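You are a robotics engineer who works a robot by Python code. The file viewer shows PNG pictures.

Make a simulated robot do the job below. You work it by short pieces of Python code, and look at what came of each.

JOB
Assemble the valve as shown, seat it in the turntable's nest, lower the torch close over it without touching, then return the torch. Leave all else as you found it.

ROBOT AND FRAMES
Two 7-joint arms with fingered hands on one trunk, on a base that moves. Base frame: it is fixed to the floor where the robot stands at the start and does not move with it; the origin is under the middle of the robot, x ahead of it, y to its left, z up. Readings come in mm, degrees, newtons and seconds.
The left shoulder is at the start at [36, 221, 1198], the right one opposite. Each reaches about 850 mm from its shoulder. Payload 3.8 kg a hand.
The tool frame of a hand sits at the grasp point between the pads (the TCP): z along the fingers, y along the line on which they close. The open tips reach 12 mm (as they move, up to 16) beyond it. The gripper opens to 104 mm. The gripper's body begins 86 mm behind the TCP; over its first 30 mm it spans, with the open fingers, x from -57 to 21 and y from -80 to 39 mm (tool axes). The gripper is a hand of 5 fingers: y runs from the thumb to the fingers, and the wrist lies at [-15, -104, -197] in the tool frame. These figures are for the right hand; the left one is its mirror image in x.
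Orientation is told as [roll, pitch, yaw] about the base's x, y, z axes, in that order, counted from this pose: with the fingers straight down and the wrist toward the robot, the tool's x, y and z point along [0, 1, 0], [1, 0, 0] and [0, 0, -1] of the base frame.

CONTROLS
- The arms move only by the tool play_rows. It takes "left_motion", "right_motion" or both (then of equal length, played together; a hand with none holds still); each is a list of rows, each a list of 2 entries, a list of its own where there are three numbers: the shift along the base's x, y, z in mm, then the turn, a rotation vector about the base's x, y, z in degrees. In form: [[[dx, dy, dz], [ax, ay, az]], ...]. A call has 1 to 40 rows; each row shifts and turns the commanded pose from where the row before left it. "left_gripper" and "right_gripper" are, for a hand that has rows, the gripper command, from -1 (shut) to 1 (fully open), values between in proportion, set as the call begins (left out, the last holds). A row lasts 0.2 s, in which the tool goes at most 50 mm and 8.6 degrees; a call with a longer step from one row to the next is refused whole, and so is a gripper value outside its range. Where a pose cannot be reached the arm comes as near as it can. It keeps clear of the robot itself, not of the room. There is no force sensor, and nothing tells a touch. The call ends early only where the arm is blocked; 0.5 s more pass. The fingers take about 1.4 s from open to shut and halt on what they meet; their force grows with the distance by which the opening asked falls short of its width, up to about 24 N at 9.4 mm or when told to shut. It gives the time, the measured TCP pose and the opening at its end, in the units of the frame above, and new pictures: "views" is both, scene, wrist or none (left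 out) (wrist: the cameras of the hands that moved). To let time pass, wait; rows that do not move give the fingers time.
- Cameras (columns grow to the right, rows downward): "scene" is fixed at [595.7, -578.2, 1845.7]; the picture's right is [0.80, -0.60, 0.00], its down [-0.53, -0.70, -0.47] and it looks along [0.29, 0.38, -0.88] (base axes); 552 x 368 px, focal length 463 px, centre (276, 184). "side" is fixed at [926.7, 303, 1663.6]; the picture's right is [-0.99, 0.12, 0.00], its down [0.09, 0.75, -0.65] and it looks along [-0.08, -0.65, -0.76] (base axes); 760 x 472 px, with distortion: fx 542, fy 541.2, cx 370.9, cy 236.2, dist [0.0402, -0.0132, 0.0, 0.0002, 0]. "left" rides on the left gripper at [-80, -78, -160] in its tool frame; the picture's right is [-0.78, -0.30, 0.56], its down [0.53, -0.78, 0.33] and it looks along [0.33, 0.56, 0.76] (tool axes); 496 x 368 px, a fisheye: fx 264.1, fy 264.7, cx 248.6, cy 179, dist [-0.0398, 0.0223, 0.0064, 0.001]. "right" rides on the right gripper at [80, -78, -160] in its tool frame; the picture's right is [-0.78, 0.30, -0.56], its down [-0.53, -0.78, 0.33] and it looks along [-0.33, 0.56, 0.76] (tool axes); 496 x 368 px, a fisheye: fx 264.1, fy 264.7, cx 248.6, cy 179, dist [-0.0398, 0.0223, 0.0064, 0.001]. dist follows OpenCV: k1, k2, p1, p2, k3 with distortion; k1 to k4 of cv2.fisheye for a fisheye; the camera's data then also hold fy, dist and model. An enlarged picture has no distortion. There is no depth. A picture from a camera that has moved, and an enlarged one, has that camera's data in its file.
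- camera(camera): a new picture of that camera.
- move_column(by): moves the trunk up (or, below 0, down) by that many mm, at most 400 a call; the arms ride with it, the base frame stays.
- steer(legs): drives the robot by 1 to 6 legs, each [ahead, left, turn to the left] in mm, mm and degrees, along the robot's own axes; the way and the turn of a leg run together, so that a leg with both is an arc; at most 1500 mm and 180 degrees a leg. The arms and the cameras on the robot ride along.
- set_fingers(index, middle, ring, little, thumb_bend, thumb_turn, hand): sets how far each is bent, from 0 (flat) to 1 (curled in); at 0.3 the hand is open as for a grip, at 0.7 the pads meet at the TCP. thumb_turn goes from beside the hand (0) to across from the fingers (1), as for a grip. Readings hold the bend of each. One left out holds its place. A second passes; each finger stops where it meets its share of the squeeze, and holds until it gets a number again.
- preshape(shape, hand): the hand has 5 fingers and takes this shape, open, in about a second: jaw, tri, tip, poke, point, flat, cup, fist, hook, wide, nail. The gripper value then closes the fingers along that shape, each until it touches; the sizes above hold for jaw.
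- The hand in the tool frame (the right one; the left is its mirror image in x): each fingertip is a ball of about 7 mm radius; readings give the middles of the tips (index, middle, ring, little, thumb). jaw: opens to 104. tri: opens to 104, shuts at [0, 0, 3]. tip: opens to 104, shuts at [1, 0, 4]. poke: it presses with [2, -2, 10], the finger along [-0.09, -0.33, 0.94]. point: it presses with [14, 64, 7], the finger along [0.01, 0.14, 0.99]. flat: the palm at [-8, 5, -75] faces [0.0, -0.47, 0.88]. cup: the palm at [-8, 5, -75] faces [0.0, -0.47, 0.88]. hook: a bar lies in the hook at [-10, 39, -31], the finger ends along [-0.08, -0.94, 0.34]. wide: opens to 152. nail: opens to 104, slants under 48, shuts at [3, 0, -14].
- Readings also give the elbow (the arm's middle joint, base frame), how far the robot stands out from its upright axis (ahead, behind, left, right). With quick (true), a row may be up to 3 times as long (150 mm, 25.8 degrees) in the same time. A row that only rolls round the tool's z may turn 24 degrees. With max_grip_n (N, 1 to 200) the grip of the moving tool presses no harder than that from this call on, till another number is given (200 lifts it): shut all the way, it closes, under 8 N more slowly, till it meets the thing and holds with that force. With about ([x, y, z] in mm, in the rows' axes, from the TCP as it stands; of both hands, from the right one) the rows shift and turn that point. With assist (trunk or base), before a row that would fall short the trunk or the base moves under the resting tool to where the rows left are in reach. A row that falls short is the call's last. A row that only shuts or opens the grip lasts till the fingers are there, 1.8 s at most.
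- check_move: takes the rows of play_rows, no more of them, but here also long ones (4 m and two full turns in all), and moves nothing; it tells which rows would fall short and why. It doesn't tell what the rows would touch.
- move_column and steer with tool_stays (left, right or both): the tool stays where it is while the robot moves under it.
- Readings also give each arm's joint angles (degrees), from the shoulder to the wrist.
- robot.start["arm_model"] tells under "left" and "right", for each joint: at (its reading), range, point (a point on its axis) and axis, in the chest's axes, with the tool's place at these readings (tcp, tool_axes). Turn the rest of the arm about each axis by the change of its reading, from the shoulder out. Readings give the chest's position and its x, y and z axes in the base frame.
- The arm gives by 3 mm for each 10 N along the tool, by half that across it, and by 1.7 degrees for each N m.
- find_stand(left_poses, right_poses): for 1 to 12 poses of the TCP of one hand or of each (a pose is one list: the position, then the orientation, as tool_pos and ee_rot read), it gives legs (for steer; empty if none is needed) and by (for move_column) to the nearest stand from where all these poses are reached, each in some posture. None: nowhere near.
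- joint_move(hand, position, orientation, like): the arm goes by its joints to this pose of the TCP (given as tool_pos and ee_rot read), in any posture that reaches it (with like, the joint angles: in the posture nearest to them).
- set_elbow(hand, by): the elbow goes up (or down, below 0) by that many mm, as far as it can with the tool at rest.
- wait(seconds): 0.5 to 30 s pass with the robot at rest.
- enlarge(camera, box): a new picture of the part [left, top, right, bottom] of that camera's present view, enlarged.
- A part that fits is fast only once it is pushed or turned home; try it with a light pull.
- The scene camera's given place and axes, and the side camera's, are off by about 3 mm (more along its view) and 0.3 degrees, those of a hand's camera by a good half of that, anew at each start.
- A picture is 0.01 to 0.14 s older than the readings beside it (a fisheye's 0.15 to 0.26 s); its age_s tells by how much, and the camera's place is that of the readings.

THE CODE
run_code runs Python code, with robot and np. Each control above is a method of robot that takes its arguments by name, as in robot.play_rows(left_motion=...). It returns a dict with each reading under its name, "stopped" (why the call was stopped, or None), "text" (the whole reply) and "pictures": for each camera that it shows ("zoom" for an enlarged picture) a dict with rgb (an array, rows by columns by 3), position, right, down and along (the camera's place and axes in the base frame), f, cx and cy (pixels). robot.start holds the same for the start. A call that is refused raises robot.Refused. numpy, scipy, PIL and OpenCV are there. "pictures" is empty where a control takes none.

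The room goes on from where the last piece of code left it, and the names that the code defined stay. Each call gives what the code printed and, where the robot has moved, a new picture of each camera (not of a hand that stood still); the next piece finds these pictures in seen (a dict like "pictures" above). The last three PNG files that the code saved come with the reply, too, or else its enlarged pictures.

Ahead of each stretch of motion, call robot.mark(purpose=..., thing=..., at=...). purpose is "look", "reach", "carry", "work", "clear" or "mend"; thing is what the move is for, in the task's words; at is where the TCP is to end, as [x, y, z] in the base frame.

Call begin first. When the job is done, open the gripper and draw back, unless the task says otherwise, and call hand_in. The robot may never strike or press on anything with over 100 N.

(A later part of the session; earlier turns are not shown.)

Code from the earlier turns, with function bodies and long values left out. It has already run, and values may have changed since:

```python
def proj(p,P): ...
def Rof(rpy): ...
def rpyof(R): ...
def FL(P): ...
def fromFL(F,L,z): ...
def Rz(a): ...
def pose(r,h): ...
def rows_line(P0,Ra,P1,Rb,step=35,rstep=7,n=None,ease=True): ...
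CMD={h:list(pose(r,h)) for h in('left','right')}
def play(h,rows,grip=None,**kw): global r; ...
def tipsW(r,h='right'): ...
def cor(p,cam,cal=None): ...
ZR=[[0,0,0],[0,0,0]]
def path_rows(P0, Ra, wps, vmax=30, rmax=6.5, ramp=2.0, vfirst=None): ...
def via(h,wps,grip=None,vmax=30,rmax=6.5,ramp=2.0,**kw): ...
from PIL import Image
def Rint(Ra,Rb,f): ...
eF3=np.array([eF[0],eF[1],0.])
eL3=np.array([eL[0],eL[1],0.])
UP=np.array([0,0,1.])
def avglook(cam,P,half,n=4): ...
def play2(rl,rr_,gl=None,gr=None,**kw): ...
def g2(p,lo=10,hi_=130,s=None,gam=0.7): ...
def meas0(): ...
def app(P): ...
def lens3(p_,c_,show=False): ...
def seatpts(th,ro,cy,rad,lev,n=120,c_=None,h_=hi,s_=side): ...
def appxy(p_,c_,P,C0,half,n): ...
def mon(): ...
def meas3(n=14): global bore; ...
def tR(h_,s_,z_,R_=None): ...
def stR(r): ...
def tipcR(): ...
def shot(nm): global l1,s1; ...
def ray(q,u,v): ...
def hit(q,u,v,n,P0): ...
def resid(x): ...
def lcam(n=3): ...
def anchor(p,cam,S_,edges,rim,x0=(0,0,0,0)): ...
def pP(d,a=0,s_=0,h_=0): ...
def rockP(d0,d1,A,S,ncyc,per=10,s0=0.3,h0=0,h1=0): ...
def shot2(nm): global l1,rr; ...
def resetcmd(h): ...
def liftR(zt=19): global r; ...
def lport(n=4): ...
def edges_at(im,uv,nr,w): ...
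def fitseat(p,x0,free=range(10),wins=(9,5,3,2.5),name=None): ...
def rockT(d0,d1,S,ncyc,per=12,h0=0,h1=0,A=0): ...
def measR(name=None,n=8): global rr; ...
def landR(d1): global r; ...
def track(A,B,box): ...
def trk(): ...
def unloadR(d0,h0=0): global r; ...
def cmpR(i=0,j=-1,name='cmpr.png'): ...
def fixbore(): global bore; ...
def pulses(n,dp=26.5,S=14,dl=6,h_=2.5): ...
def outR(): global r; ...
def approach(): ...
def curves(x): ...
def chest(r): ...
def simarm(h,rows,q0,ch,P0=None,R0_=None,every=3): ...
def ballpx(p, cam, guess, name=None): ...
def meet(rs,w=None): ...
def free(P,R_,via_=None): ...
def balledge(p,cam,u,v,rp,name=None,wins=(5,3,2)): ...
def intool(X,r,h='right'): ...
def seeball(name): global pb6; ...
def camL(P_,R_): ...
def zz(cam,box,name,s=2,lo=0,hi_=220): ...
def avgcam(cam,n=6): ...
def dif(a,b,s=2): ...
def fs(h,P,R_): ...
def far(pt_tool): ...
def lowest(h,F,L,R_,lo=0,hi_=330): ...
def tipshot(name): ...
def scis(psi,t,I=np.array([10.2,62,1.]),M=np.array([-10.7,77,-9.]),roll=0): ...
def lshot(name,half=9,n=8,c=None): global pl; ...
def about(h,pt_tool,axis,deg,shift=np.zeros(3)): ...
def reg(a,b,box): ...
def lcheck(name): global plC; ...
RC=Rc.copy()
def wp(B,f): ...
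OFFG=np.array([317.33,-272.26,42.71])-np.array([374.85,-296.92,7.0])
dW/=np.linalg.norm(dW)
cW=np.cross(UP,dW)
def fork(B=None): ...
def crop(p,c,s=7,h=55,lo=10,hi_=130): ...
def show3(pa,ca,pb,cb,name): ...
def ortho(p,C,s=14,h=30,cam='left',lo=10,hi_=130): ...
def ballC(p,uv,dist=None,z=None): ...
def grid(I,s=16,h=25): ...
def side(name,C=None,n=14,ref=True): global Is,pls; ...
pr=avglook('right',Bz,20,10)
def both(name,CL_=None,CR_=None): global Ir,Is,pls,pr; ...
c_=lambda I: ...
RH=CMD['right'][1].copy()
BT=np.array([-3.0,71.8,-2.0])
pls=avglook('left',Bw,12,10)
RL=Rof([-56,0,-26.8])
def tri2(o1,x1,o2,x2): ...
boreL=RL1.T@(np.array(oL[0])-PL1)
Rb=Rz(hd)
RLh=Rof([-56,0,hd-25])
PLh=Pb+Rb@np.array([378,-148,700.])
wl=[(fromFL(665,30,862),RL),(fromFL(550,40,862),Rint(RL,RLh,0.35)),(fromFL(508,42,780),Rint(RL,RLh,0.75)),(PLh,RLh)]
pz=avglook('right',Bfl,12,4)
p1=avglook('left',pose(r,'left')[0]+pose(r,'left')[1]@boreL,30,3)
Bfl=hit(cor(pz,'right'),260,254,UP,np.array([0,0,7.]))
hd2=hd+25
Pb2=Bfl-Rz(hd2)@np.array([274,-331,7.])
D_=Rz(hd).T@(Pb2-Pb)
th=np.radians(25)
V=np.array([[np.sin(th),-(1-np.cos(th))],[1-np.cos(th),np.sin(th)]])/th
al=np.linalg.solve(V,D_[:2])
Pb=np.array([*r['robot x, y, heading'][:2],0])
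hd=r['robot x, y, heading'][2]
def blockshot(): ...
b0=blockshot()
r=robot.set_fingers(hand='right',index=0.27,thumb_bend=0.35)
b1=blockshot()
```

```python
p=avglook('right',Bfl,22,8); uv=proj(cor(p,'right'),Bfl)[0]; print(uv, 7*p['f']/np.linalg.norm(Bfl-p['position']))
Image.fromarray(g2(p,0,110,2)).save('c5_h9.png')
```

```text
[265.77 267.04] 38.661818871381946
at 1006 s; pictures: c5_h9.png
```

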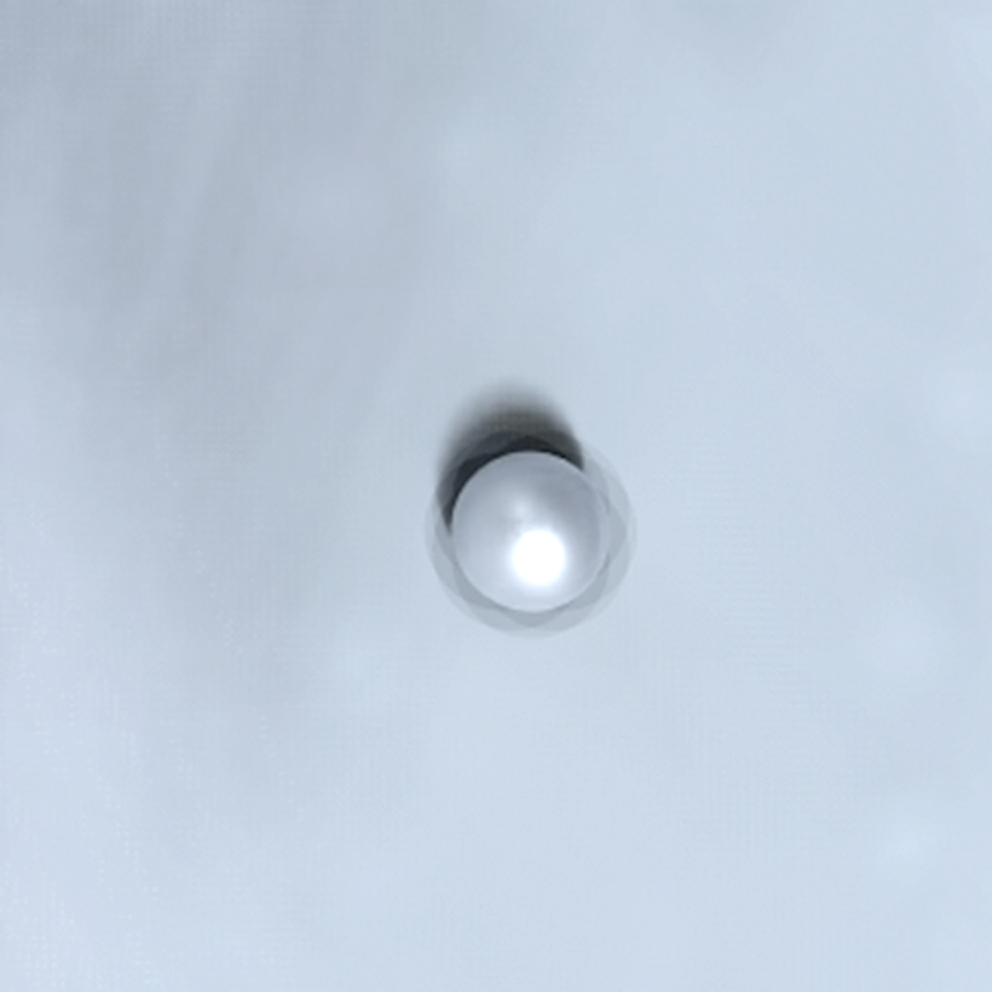

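```python
o,d,rp,D=balledge(p,'right',265,265.3,39.5)
Bz=o+d*(7-o[2])/d[2]; print('plane',Bz,'size',o+d*D)
A_=24.4; e1=Rz(A_)@eF3; e2=Rz(A_)@eL3; dW2=Rz(A_)@dW; cW2=Rz(A_)@cW
RH2=Rz(A_)@Rint(RC,RH,0.85); print(rpyof(RH2),rpyof(CMD['right'][1]))
Pb=np.array([*r['robot x, y, heading'][:2],0]); hd=r['robot x, y, heading'][2]; Rb=Rz(hd)
RLh=Rof([-56,0,hd-25]); PLh=Pb+Rb@np.array([378,-140,275.])
Ii=np.array([6.8,62.5,1.2]); Gi=Bz-13.8*e1+7.0*e2+UP*1.3; G=Gi-RH2@Ii
n=9
rowsL=rows_line(*CMD['left'],PLh,RLh,n=n); rowsR=rows_line(*CMD['right'],G+UP*20,RH2,n=n)
mouth=PLh+RLh@boreL; RH3=Rz(42)@RH2; Bh=mouth+UP*20
wps=[(G+UP*70+e1*8,RH2),(Bz+Rb@[60,45,0]+UP*215-Rint(RH2,RH3,0.4)@BT,Rint(RH2,RH3,0.4)),(Bh+Rb@[-12,-45,8]-RH3@BT,RH3),(Bh-RH3@BT,RH3)]
rows2=path_rows(G+UP*20,RH2,wps,26,6,2.5); print(len(rows2))
print(robot.check_move(left_motion=rowsL+[ZR]*len(rows2),right_motion=rowsR+rows2)['text'].split('\n')[0])
ch=chest(r); simarm('right',rowsR+rows2,r['right_joint angles'],ch,every=3); simarm('left',rowsL,r['left_joint angles'],ch,every=4)
```

```text
plane [ 343.47 -412.92    7.  ] size [ 343.33 -412.61    7.95]
[-12.24  33.63   4.29] [-12.2  34.4   4.2]
18
every row is in reach
0 [ 428. -285.  157.] elbow [ 246. -354.  625.] wrist [ 437. -250.  378.] err 0.0 marg 45 [ -2.  22.  -8.  81.   4. -45.   8.]
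3 [ 423. -284.  121.] elbow [ 260. -333.  610.] wrist [ 432. -249.  342.] err 0.0 marg 42 [  3.  19. -10.  70.   2. -38.   8.]
6 [ 417. -283.   82.] elbow [ 283. -304.  595.] wrist [ 425. -248.  303.] err 0.0 marg 39 [ 11.  16. -12.  54.  -0. -30.   9.]
9 [ 415. -282.   70.] elbow [ 293. -293.  590.] wrist [ 423. -248.  291.] err 0.0 marg 38 [ 14.  15. -13.  48.  -1. -27.   9.]
12 [ 426. -276.  133.] elbow [ 258. -341.  615.] wrist [ 432. -242.  354.] err 0.0 marg 44 [  2.  21. -12.  74.   2. -40.   9.]
15 [ 446. -254.  203.] elbow [ 252. -376.  638.] wrist [ 448. -220.  424.] err 0.0 marg 50 [ -4.  27. -12.  94.   4. -52.   5.]
18 [ 463. -224.  268.] elbow [ 262. -397.  652.] wrist [ 460. -190.  489.] err 0.0 marg 35 [ -6.  32. -13. 109.   6. -62.   1.]
21 [ 470. -180.  339.] elbow [ 283. -409.  658.] wrist [ 458. -147.  560.] err 0.0 marg 20 [ -4.  37. -17. 124.   8. -74.  -6.]
24 [ 465. -119.  358.] elbow [ 299. -378.  631.] wrist [448. -89. 579.] err 0.0 marg 19 [  5.  33. -27. 125.   4. -81. -10.]
26 [461. -99. 352.] elbow [ 299. -361.  620.] wrist [444. -68. 573.] err 0.0 marg 22 [  8.  30. -31. 122.   2. -82. -10.]
0 [485. -48. 410.] elbow [157. 340. 618.] wrist [380. 124. 508.] err 0.0 marg 44 [ 49.  30. -77. 100.  30. -11.  62.]
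4 [486. -44. 338.] elbow [185. 324. 614.] wrist [381. 128. 435.] err 0.0 marg 48 [ 53.  25. -86.  82.  34.   2.  61.]
8 [486. -40. 275.] elbow [216. 292. 608.] wrist [382. 132. 373.] err 0.0 marg 39 [ 56.  16. -96.  62.  34.  15.  67.]
at 1006 s; pictures: scene, side
```

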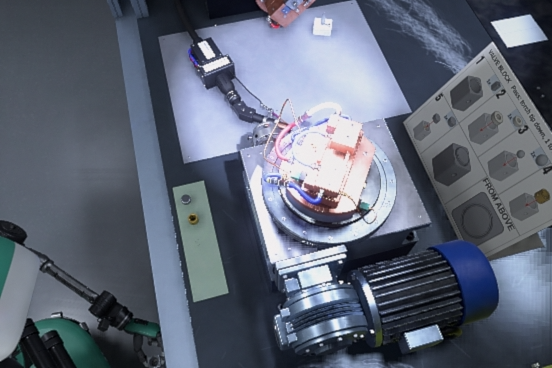

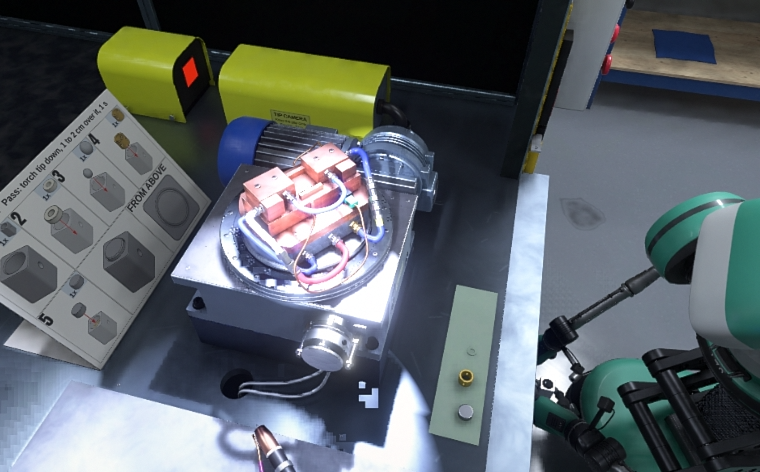

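```python
robot.mark(purpose='reach',thing='steel ball on the floor',at=G.round(1).tolist())
r=play2(rowsL,rowsR); print(r['right_bend'],r['right_fingertips'][:2])
def views(name,CLx,CRx,half=13,s=16,h=25,lo=5,hi_=130):
    global pls,pr,AX
    pls=avglook('left',CLx+UP*8,half,10); Is,vl,xl,yl=ortho(pls,CLx,s=s,h=h,lo=lo,hi_=hi_)
    pr=avglook('right',CRx,24,8); Ir,vr,xr,yr=ortho(pr,CRx,s=s,h=h,cam='right',lo=0,hi_=110)
    loc=lambda v:np.round([v@e1,v@e2,v[2]],2)
    AX=dict(vl=vl,xl=xl,yl=yl,vr=vr,xr=xr,yr=yr,CL=CLx.copy(),CR=CRx.copy(),ol=cor(pls,'left')['position'],orr=cor(pr,'right')['position'],s=s,h=h)
    print('left v,x,y',loc(vl),loc(xl),loc(yl),round(np.linalg.norm(CLx-AX['ol'])),'| right',loc(vr),loc(xr),loc(yr),round(np.linalg.norm(CRx-AX['orr'])))
    Image.fromarray(np.hstack([grid(Is,s,h),grid(Ir,s,h)])).save(name)
def tri_px(pl_,pr_):
    # pixel pairs in the two rectified views -> 3D point
    s,h=AX['s'],AX['h']; a=AX['CL']+(pl_[0]/s-h)*AX['xl']+(pl_[1]/s-h)*AX['yl']; b=AX['CR']+((pr_[0]-2*h*s)/s-h)*AX['xr']+(pr_[1]/s-h)*AX['yr']
    return tri2(AX['ol'],a,AX['orr'],b)
views('c5_v1.png',Bz,Bz)
```

```text
left cmd [ 436.  -219.2  275. ] [-56.    0.  -21.9] read [436.4, -219.7, 273.4] [-56.0, 0.0, -22.2] gap 24.1
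right cmd [ 279.4 -416.7   65.1] [-12.2  33.6   4.3] read [277.9, -416.0, 65.0] [-12.2, 33.3, 4.2] gap 100.8
t 1008.5 stopped None
[0.27, 0.16, 0.13, 0.0, 0.33, 1.0] [[6.9, 61.5, 1.0], [-11.0, 83.4, -13.2]]
left v,x,y [-0.12 -0.58 -0.81] [-0.98  0.21  0.  ] [ 0.17  0.79 -0.59] 524 | right [ 0.23 -0.45 -0.86] [-0.89 -0.46  0.  ] [-0.4   0.76 -0.51] 250
at 1008 s; pictures: scene, right, left, side, c5_v1.png
```

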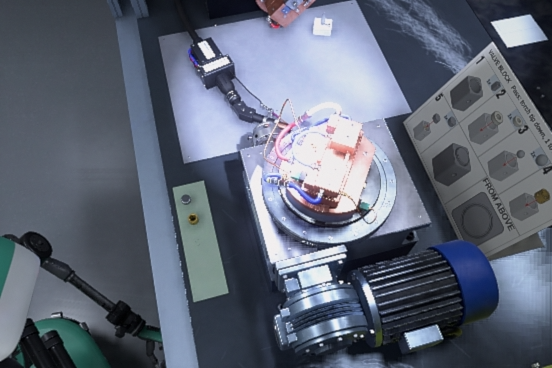

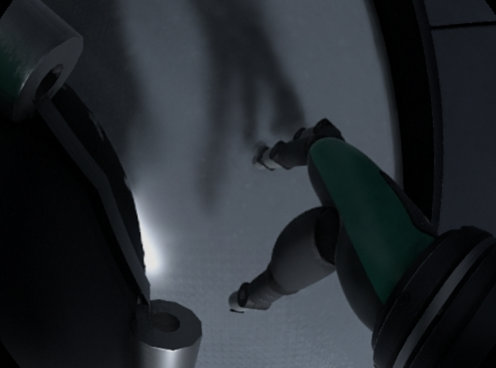

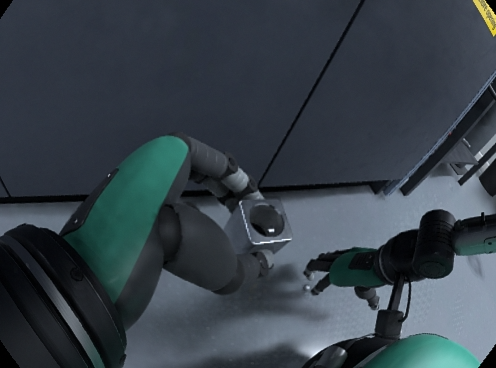

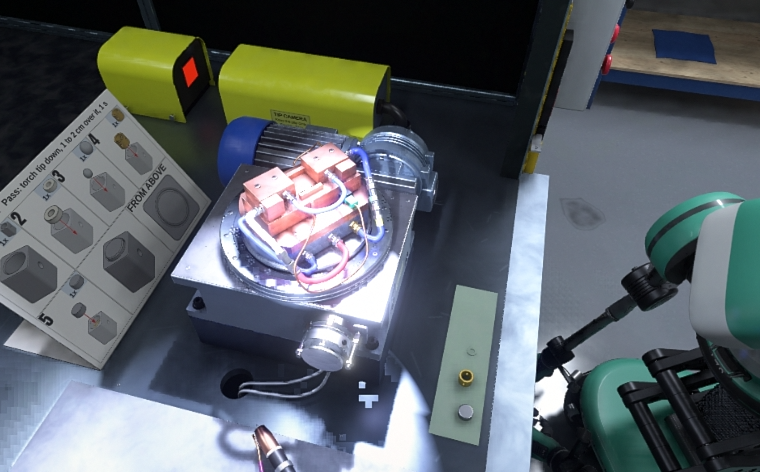

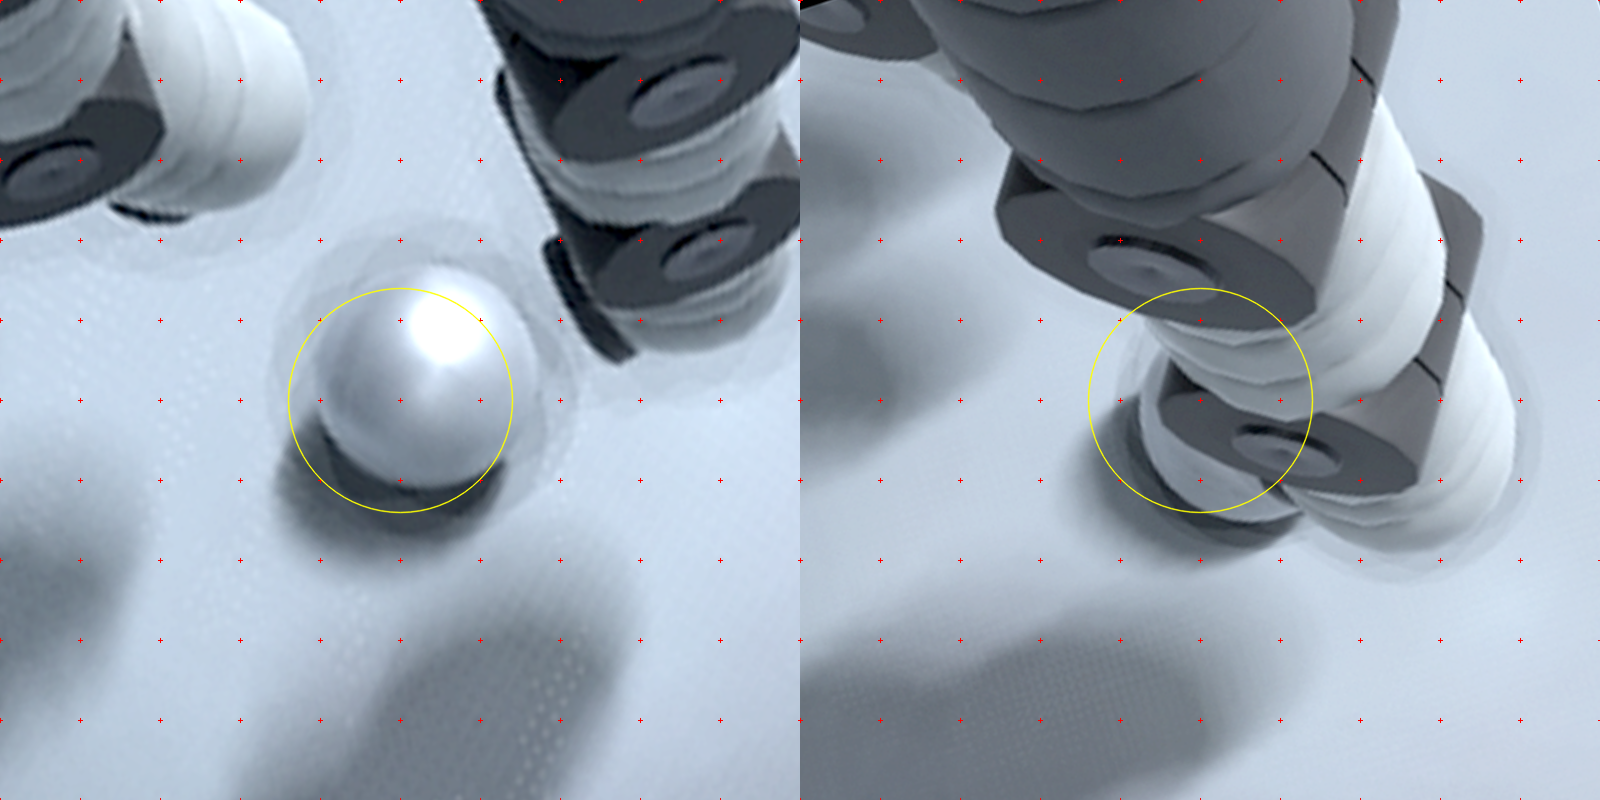

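```python
Bp,eb=tri_px((427,376),(1251,410)); Ip,ei=tri_px((675,239),(1395,432))
loc=lambda v:np.round([v@e1,v@e2,v[2]],2)
print(Bp,eb,ei,'index-ball',loc(Ip-Bp)); T=tipsW(r); print('readings',loc(T[0]-Bz),loc(T[1]-Bz))
b2=blockshot(); Image.fromarray(np.hstack([g2(b1,0,200,2,0.8),g2(b2,0,200,2,0.8)])).save('c5_g5.png')
```

```text
[ 341.11 -415.29    5.16] 0.9028147725303004 1.1180429950326702 index-ball [-13.41   8.83  21.71]
readings [-15.8    7.78  22.2 ] [12.63 -5.85 24.94]
at 1008 s; pictures: c5_g5.png
```

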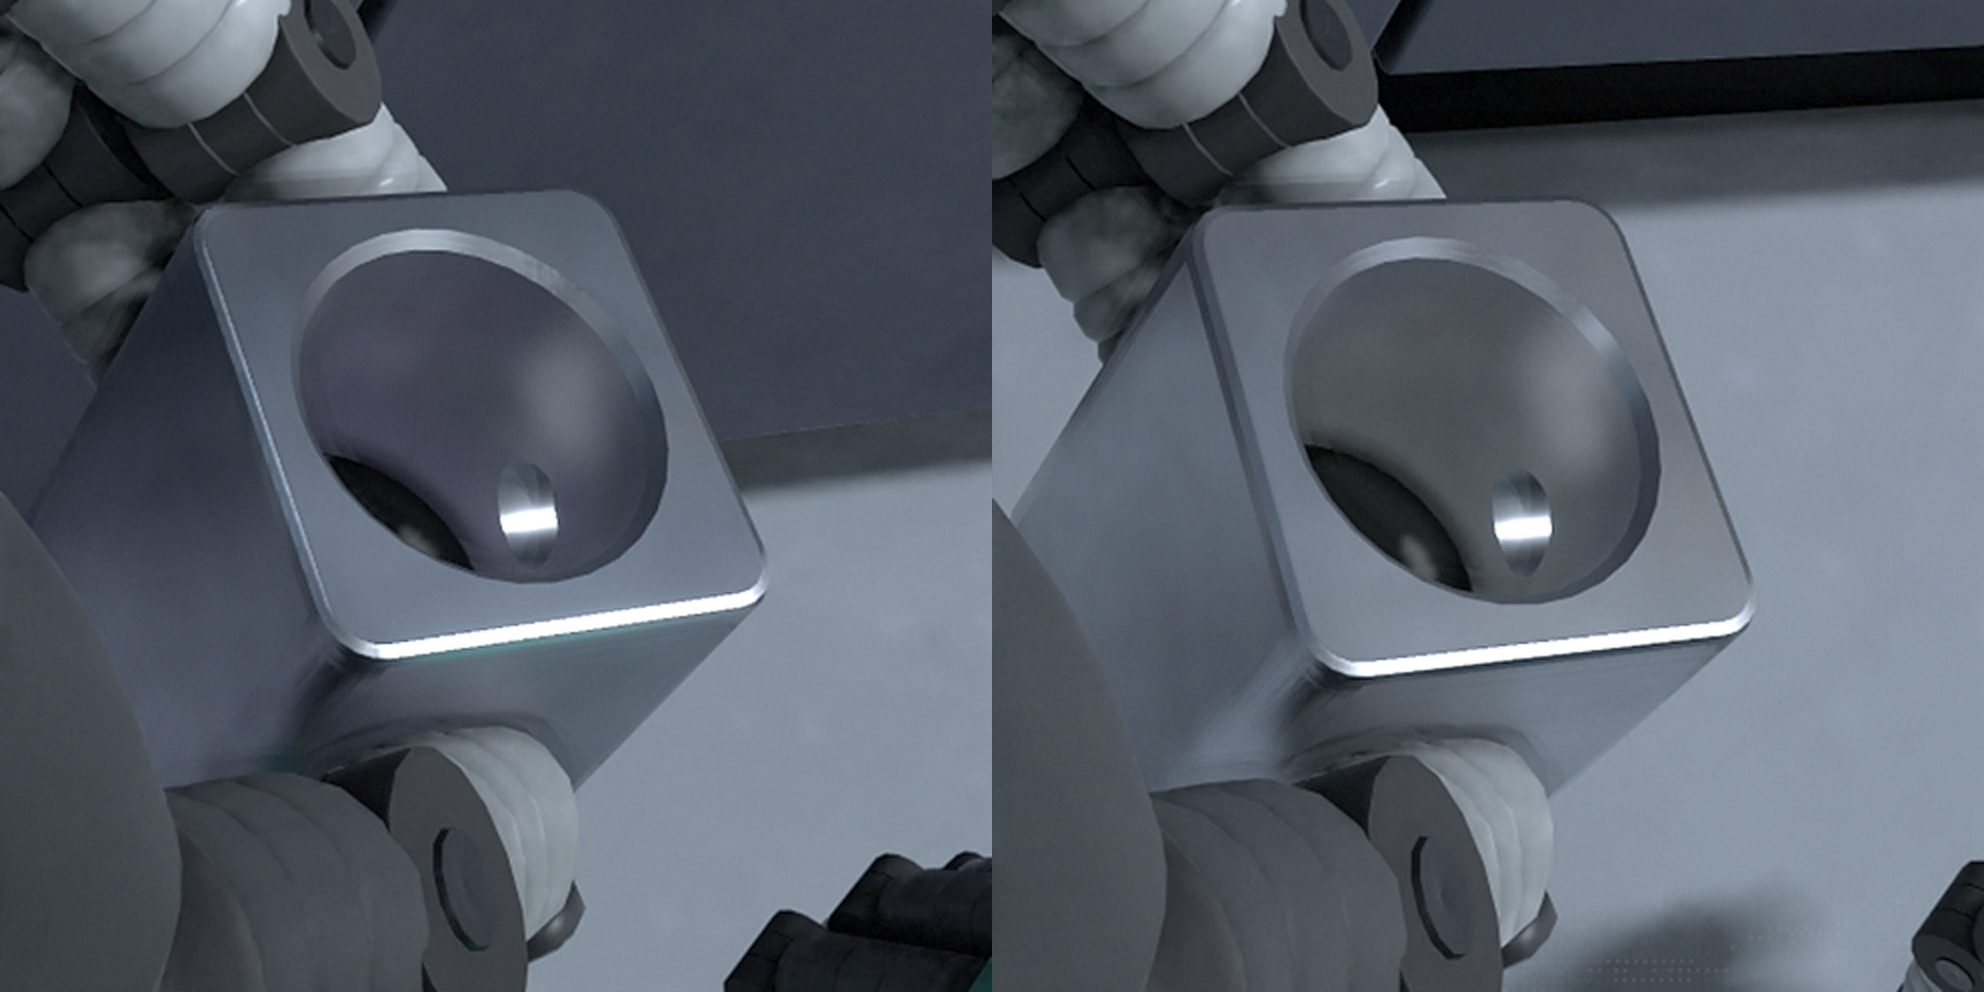

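```python
d_=-0.2*e1-2.0*e2
r=play('right',[[(d_*0.5-UP*4).tolist(),[0,0,0]],[(d_*0.5-UP*6.5).tolist(),[0,0,0]],[(-UP*5).tolist(),[0,0,0]],[(-UP*2.9).tolist(),[0,0,0]],[(-UP*1.0).tolist(),[0,0,0]]],max_grip_n=11)
r=robot.wait(seconds=0.5); T=tipsW(r); print('readings',loc(T[0]-Bz),loc(T[1]-Bz),r['right_bend'],r['left_finger_gap'])
CL=AX['CL']+(427/16-25)*AX['xl']+(376/16-25)*AX['yl']
views('c5_v2.png',CL,Bz)
```

```text
t 1009.9 stop None | cmd [ 279.3  -418.68   45.69] [-12.24  33.63   4.29] | read [ 277.8 -417.7   44.9] [-12.2, 33.2, 4.3] gap 104.8
 tips [[6.9, 61.5, 1.0], [-11.0, 83.4, -13.2], [-28.4, 84.3, -16.8], [-45.6, 79.1, -37.2], [-15.5, -53.7, 0.5]] q [21.8, 11.5, -11.4, 31.3, -3.4, -17.7, 8.4]
readings [-16.18   6.     2.1 ] [12.25 -7.63  4.84] [0.27, 0.16, 0.13, 0.0, 0.33, 1.0] 24.1
left v,x,y [-0.13 -0.58 -0.81] [-0.98  0.22  0.  ] [ 0.17  0.79 -0.59] 524 | right [ 0.25 -0.48 -0.84] [-0.89 -0.46  0.  ] [-0.39  0.74 -0.54] 234
at 1010 s; pictures: scene, right, side, c5_v2.png
```

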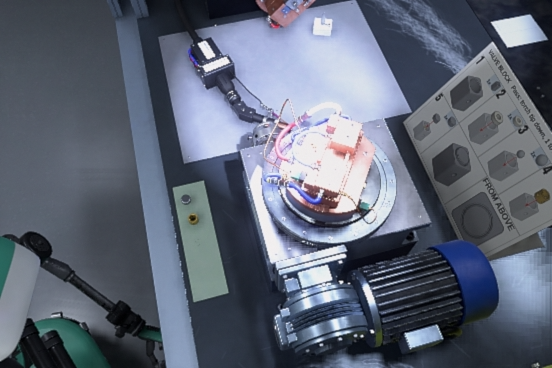

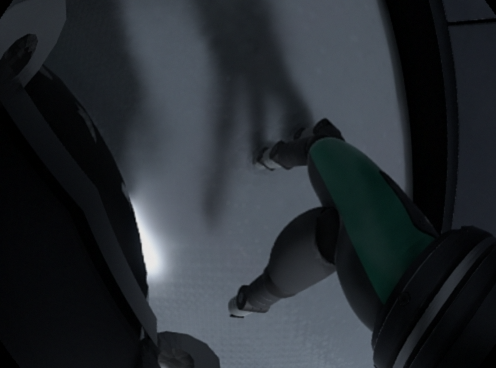

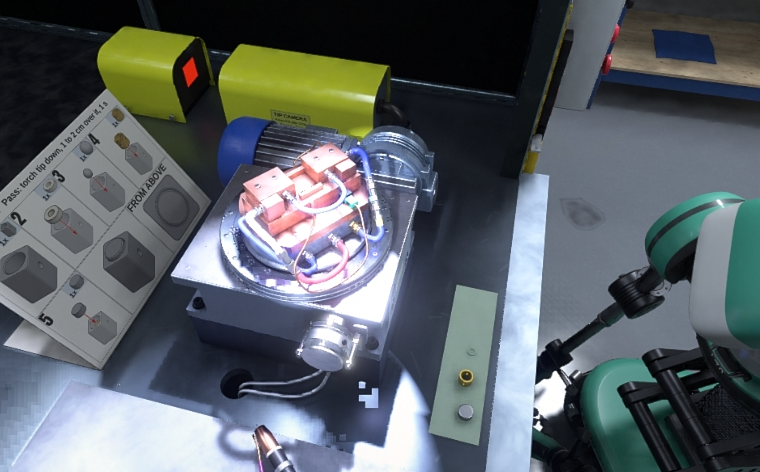

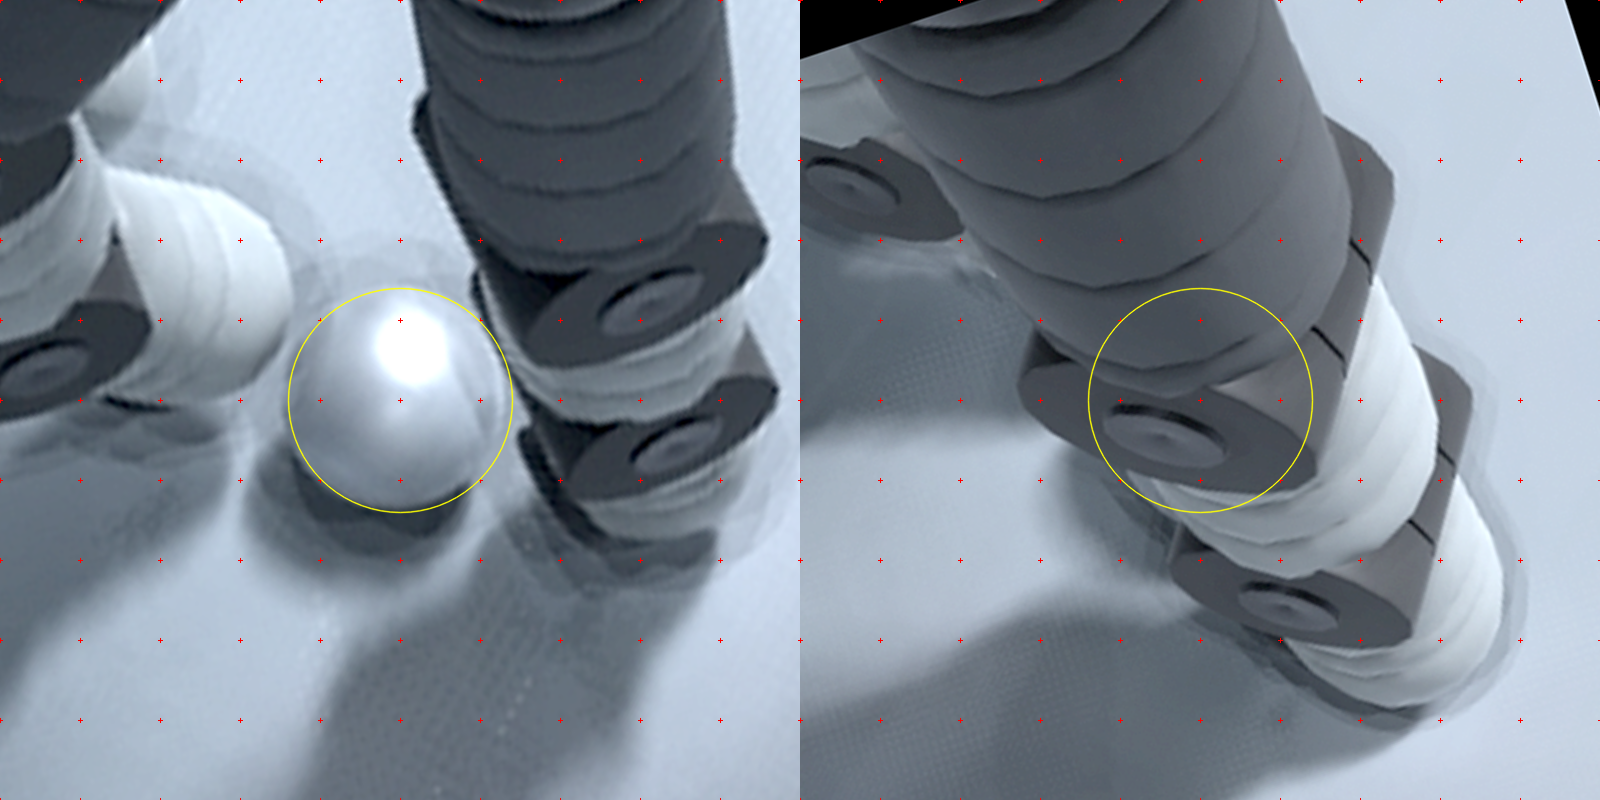

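```python
r=play('right',[[(-UP*0.9-0.35*e2).tolist(),[0,0,0]]])
r=robot.set_fingers(hand='right',middle=0.32); print(r['right_bend'],r['right_fingertips'][:2],r['right_tool_pos'],r['right_ee_rot'])
views('c5_v3.png',CL,Bz)
```

```text
t 1011.1 stop None | cmd [ 279.32 -419.03   44.79] [-12.24  33.63   4.29] | read [ 277.8 -418.7   43.8] [-12.0, 33.2, 4.4] gap 105.0
 tips [[6.9, 61.5, 1.0], [-11.0, 83.4, -13.2], [-28.4, 84.3, -16.8], [-45.6, 79.1, -37.2], [-16.4, -54.7, -0.7]] q [22.3, 11.4, -11.5, 30.1, -3.4, -16.9, 8.4]
[0.28, 0.19, 0.13, 0.0, 0.33, 1.0] [[5.2, 60.9, 2.1], [-11.1, 79.1, -4.5]] [279.1, -417.5, 45.2] [-12.0, 32.4, 4.6]
left v,x,y [-0.13 -0.58 -0.81] [-0.98  0.21  0.  ] [ 0.17  0.79 -0.59] 524 | right [ 0.25 -0.47 -0.85] [-0.88 -0.48  0.  ] [-0.4   0.74 -0.53] 232
at 1013 s; pictures: scene, side, c5_v3.png
```

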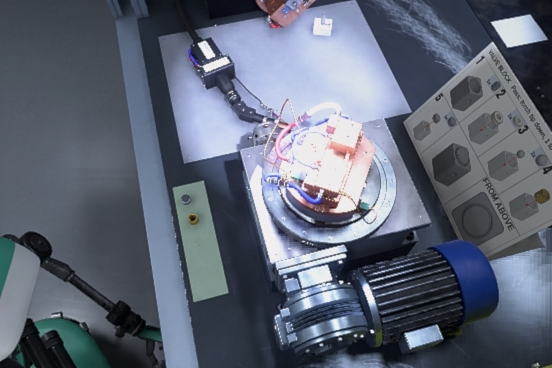

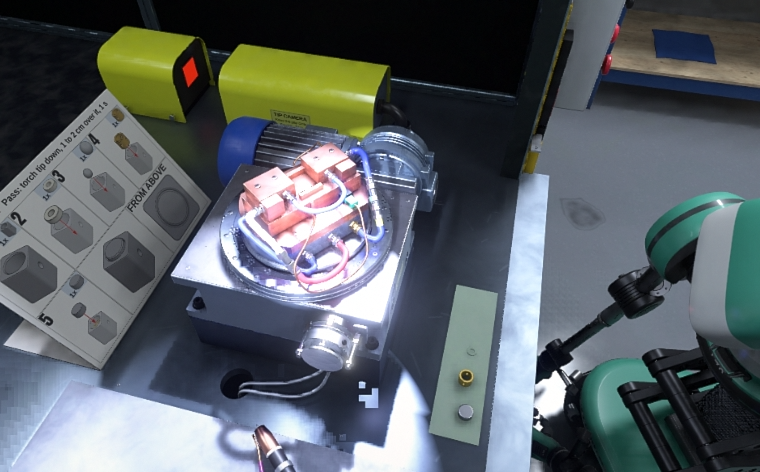

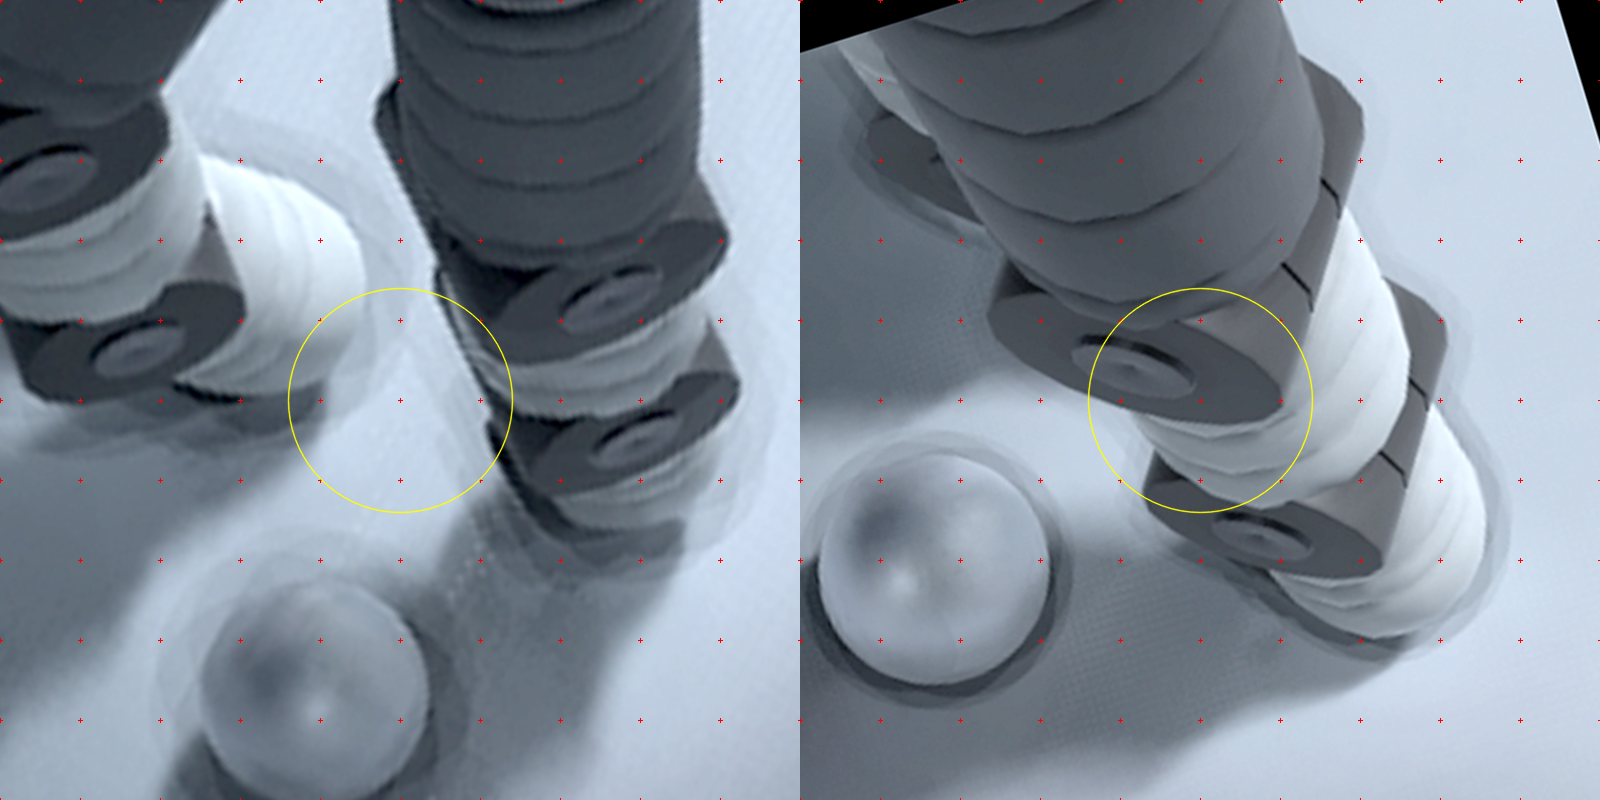

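```python
Bp,eb=tri_px((315,692),(935,568)); print(Bp,eb)
a_=AX['CR']+((935-800)/16-25)*AX['xr']+(568/16-25)*AX['yr']; d=a_-AX['orr']; Bn=AX['orr']+d*(7-AX['orr'][2])/d[2]; print(Bn,loc(Bn-Bz))
a_=AX['CL']+(315/16-25)*AX['xl']+(692/16-25)*AX['yl']; d=a_-AX['ol']; k=AX['ol']+d*(CL[2]-AX['ol'][2])/d[2]; print(loc(k-CL)); CL=k
Bz=Bz+(k-AX['CL'])*[1,1,0]
RH2=Rz(A_)@RH
G=Bz-12.2*e1+6.5*e2+UP*1.3-RH2@Ii
robot.mark(purpose='mend',thing='steel ball on the floor',at=G.round(1).tolist())
r=via('right',[(CMD['right'][0]+UP*17,None),(G+UP*22,RH2)],vmax=12,max_grip_n=24)
r=robot.preshape(shape='wide',hand='right')
r=robot.set_fingers(hand='right',index=0.27,thumb_bend=0.35)
r=robot.wait(seconds=0.7); T=tipsW(r); print('readings',loc(T[0]-Bz),loc(T[1]-Bz),r['right_bend'],r['right_fingertips'][:2],r['left_finger_gap'])
views('c5_v4.png',CL,Bz)
b3=blockshot(); Image.fromarray(np.hstack([g2(b2,0,200,2,0.8),g2(b3,0,200,2,0.8)])).save('c5_g6.png')
```

```text
[ 350.63 -393.62    7.59] 0.8006542051673489
[ 351.07 -394.28    7.  ] [ 8.38 18.3  -0.  ]
[ 9.81 20.46 -0.  ]
t 1015.1 stop None | cmd [ 290.22 -396.39   67.4 ] [-11.94  34.01   4.46] | read [ 288.7 -395.3   66.4] [-11.7, 33.7, 4.6] gap 98.3
 tips [[6.6, 60.6, 1.5], [-10.9, 78.7, -4.4], [-28.4, 84.3, -16.8], [-45.6, 79.1, -37.2], [-16.2, -50.8, 0.4]] q [14.8, 11.9, -11.0, 47.7, -3.8, -27.8, 9.2]
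readings [-13.06   8.29  22.51] [13.76 -5.41 25.48] [0.27, 0.16, 0.13, 0.0, 0.33, 1.0] [[7.3, 63.1, 0.8], [-10.6, 83.3, -12.9]] 24.7
left v,x,y [-0.11 -0.55 -0.83] [-0.98  0.2   0.  ] [ 0.16  0.81 -0.56] 511 | right [ 0.22 -0.44 -0.87] [-0.9  -0.44  0.  ] [-0.39  0.78 -0.49] 251
at 1018 s; pictures: scene, right, side, c5_v4.png, c5_g6.png
```

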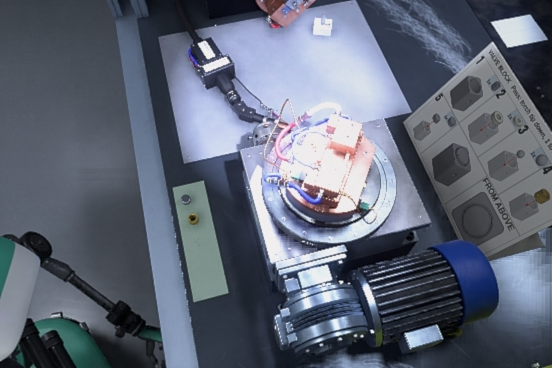

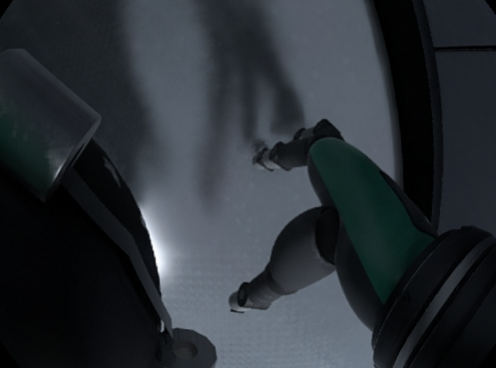

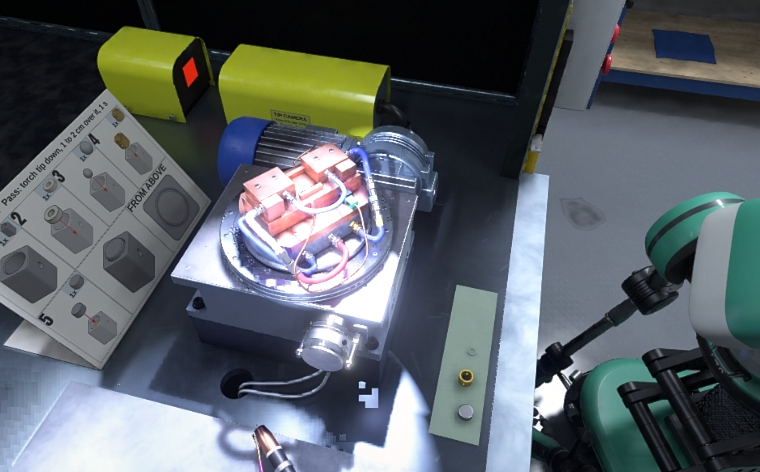

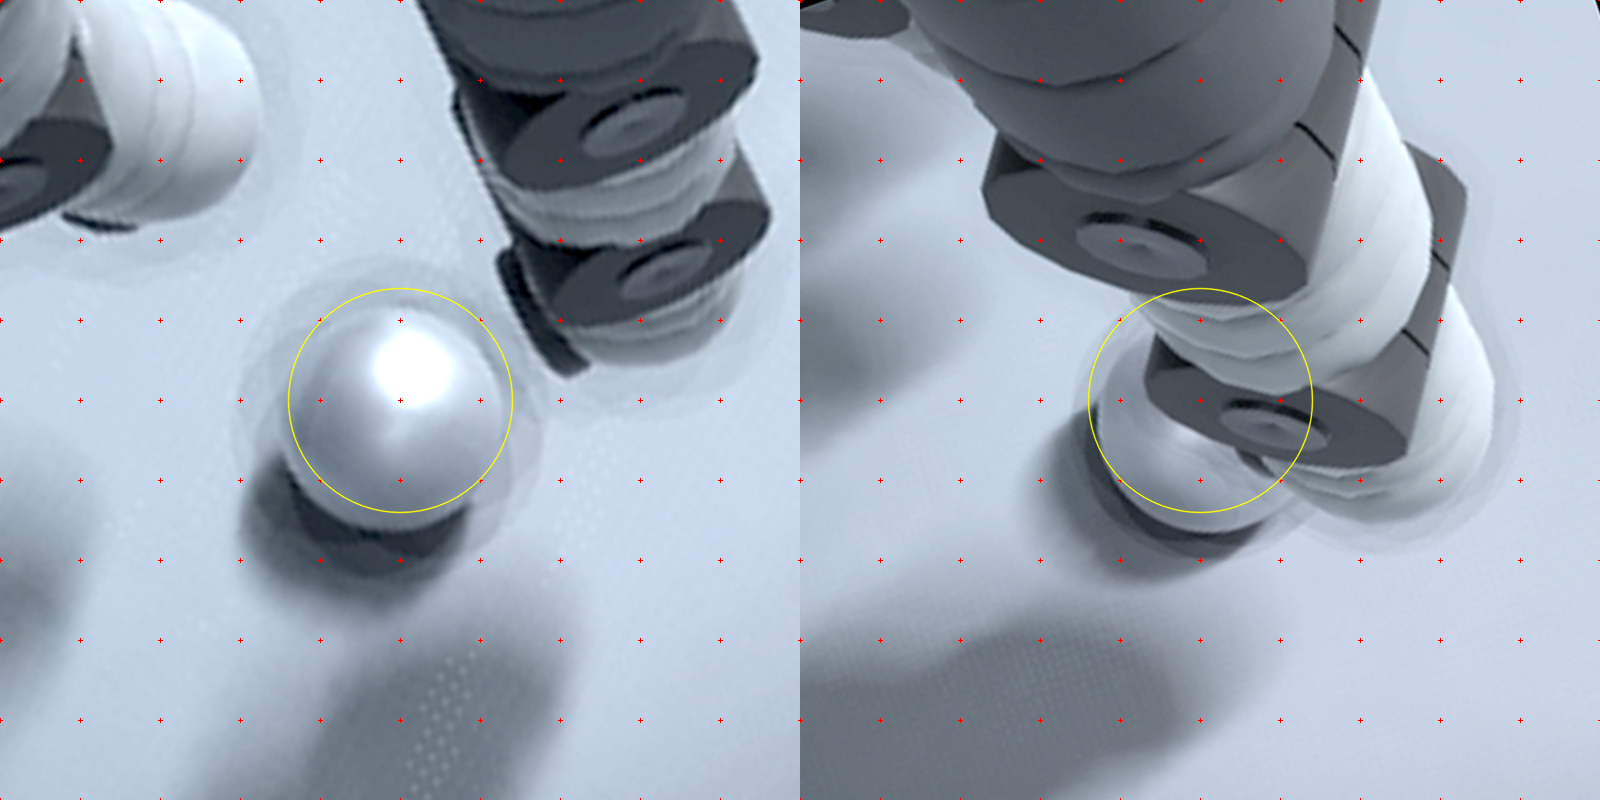

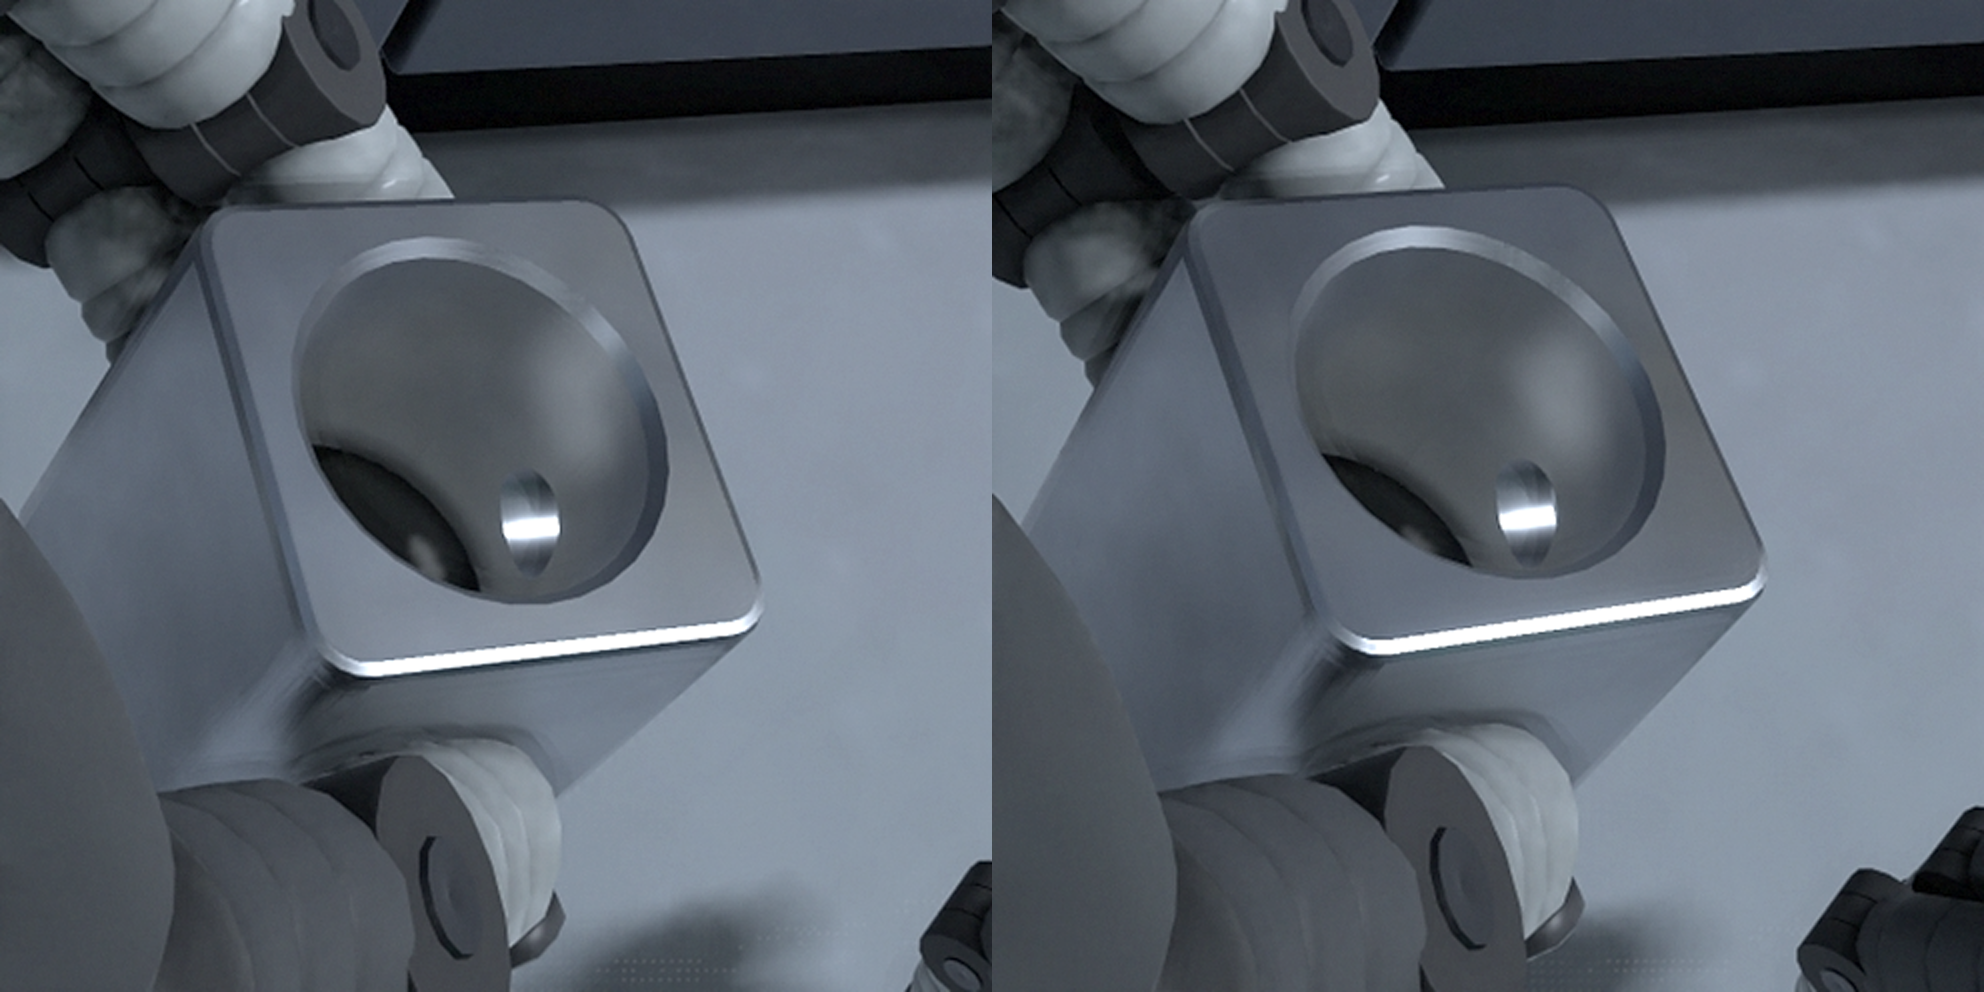

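```python
Bp,eb=tri_px((392,419),(1209,420)); Ip,ei=tri_px((629,252),(1373,401)); print(Bp,eb,ei,'index-ball',loc(Ip-Bp))
CL=AX['CL']+(392/16-25)*AX['xl']+(419/16-25)*AX['yl']; CR=AX['CR']+((1209-800)/16-25)*AX['xr']+(420/16-25)*AX['yr']
```

```text
[ 351.13 -390.96    8.15] 0.8839423768407668 1.078912371060028 index-ball [-13.25   6.29  22.82]
at 1018 s; pictures: none, as the robot has not moved
```

```python
d_=-0.6*e1+1.9*e2
robot.mark(purpose='reach',thing='steel ball on the floor',at=(CMD['right'][0]+d_-UP*20.8).round(1).tolist())
r=play('right',[[(d_*0.5-UP*4.2).tolist(),[0,0,0]],[(d_*0.5-UP*7).tolist(),[0,0,0]],[(-UP*5.4).tolist(),[0,0,0]],[(-UP*3.1).tolist(),[0,0,0]],[(-UP*1.1).tolist(),[0,0,0]]],max_grip_n=12)
r=robot.wait(seconds=0.5); T=tipsW(r); print('readings',loc(T[0]-Bz),loc(T[1]-Bz),r['right_bend'],r['left_finger_gap'])
views('c5_v5.png',CL,CR)
```

```text
t 1019.5 stop None | cmd [ 289.54 -394.52   46.6 ] [-11.94  34.01   4.46] | read [ 287.4 -392.8   46.2] [-11.7, 33.7, 4.7] gap 101.3
 tips [[7.3, 63.1, 0.8], [-10.6, 83.3, -12.9], [-27.8, 82.8, -17.6], [-45.0, 76.8, -36.8], [-16.5, -50.5, 1.4]] q [22.2, 9.5, -11.1, 33.0, -6.7, -20.7, 10.5]
readings [-14.15  11.04   2.31] [12.68 -2.67  5.28] [0.27, 0.16, 0.13, 0.0, 0.33, 1.0] 23.5
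left v,x,y [-0.11 -0.55 -0.83] [-0.98  0.2   0.  ] [ 0.16  0.81 -0.56] 511 | right [ 0.23 -0.48 -0.85] [-0.9  -0.43  0.  ] [-0.36  0.76 -0.53] 236
at 1020 s; pictures: scene, right, side, c5_v5.png
```

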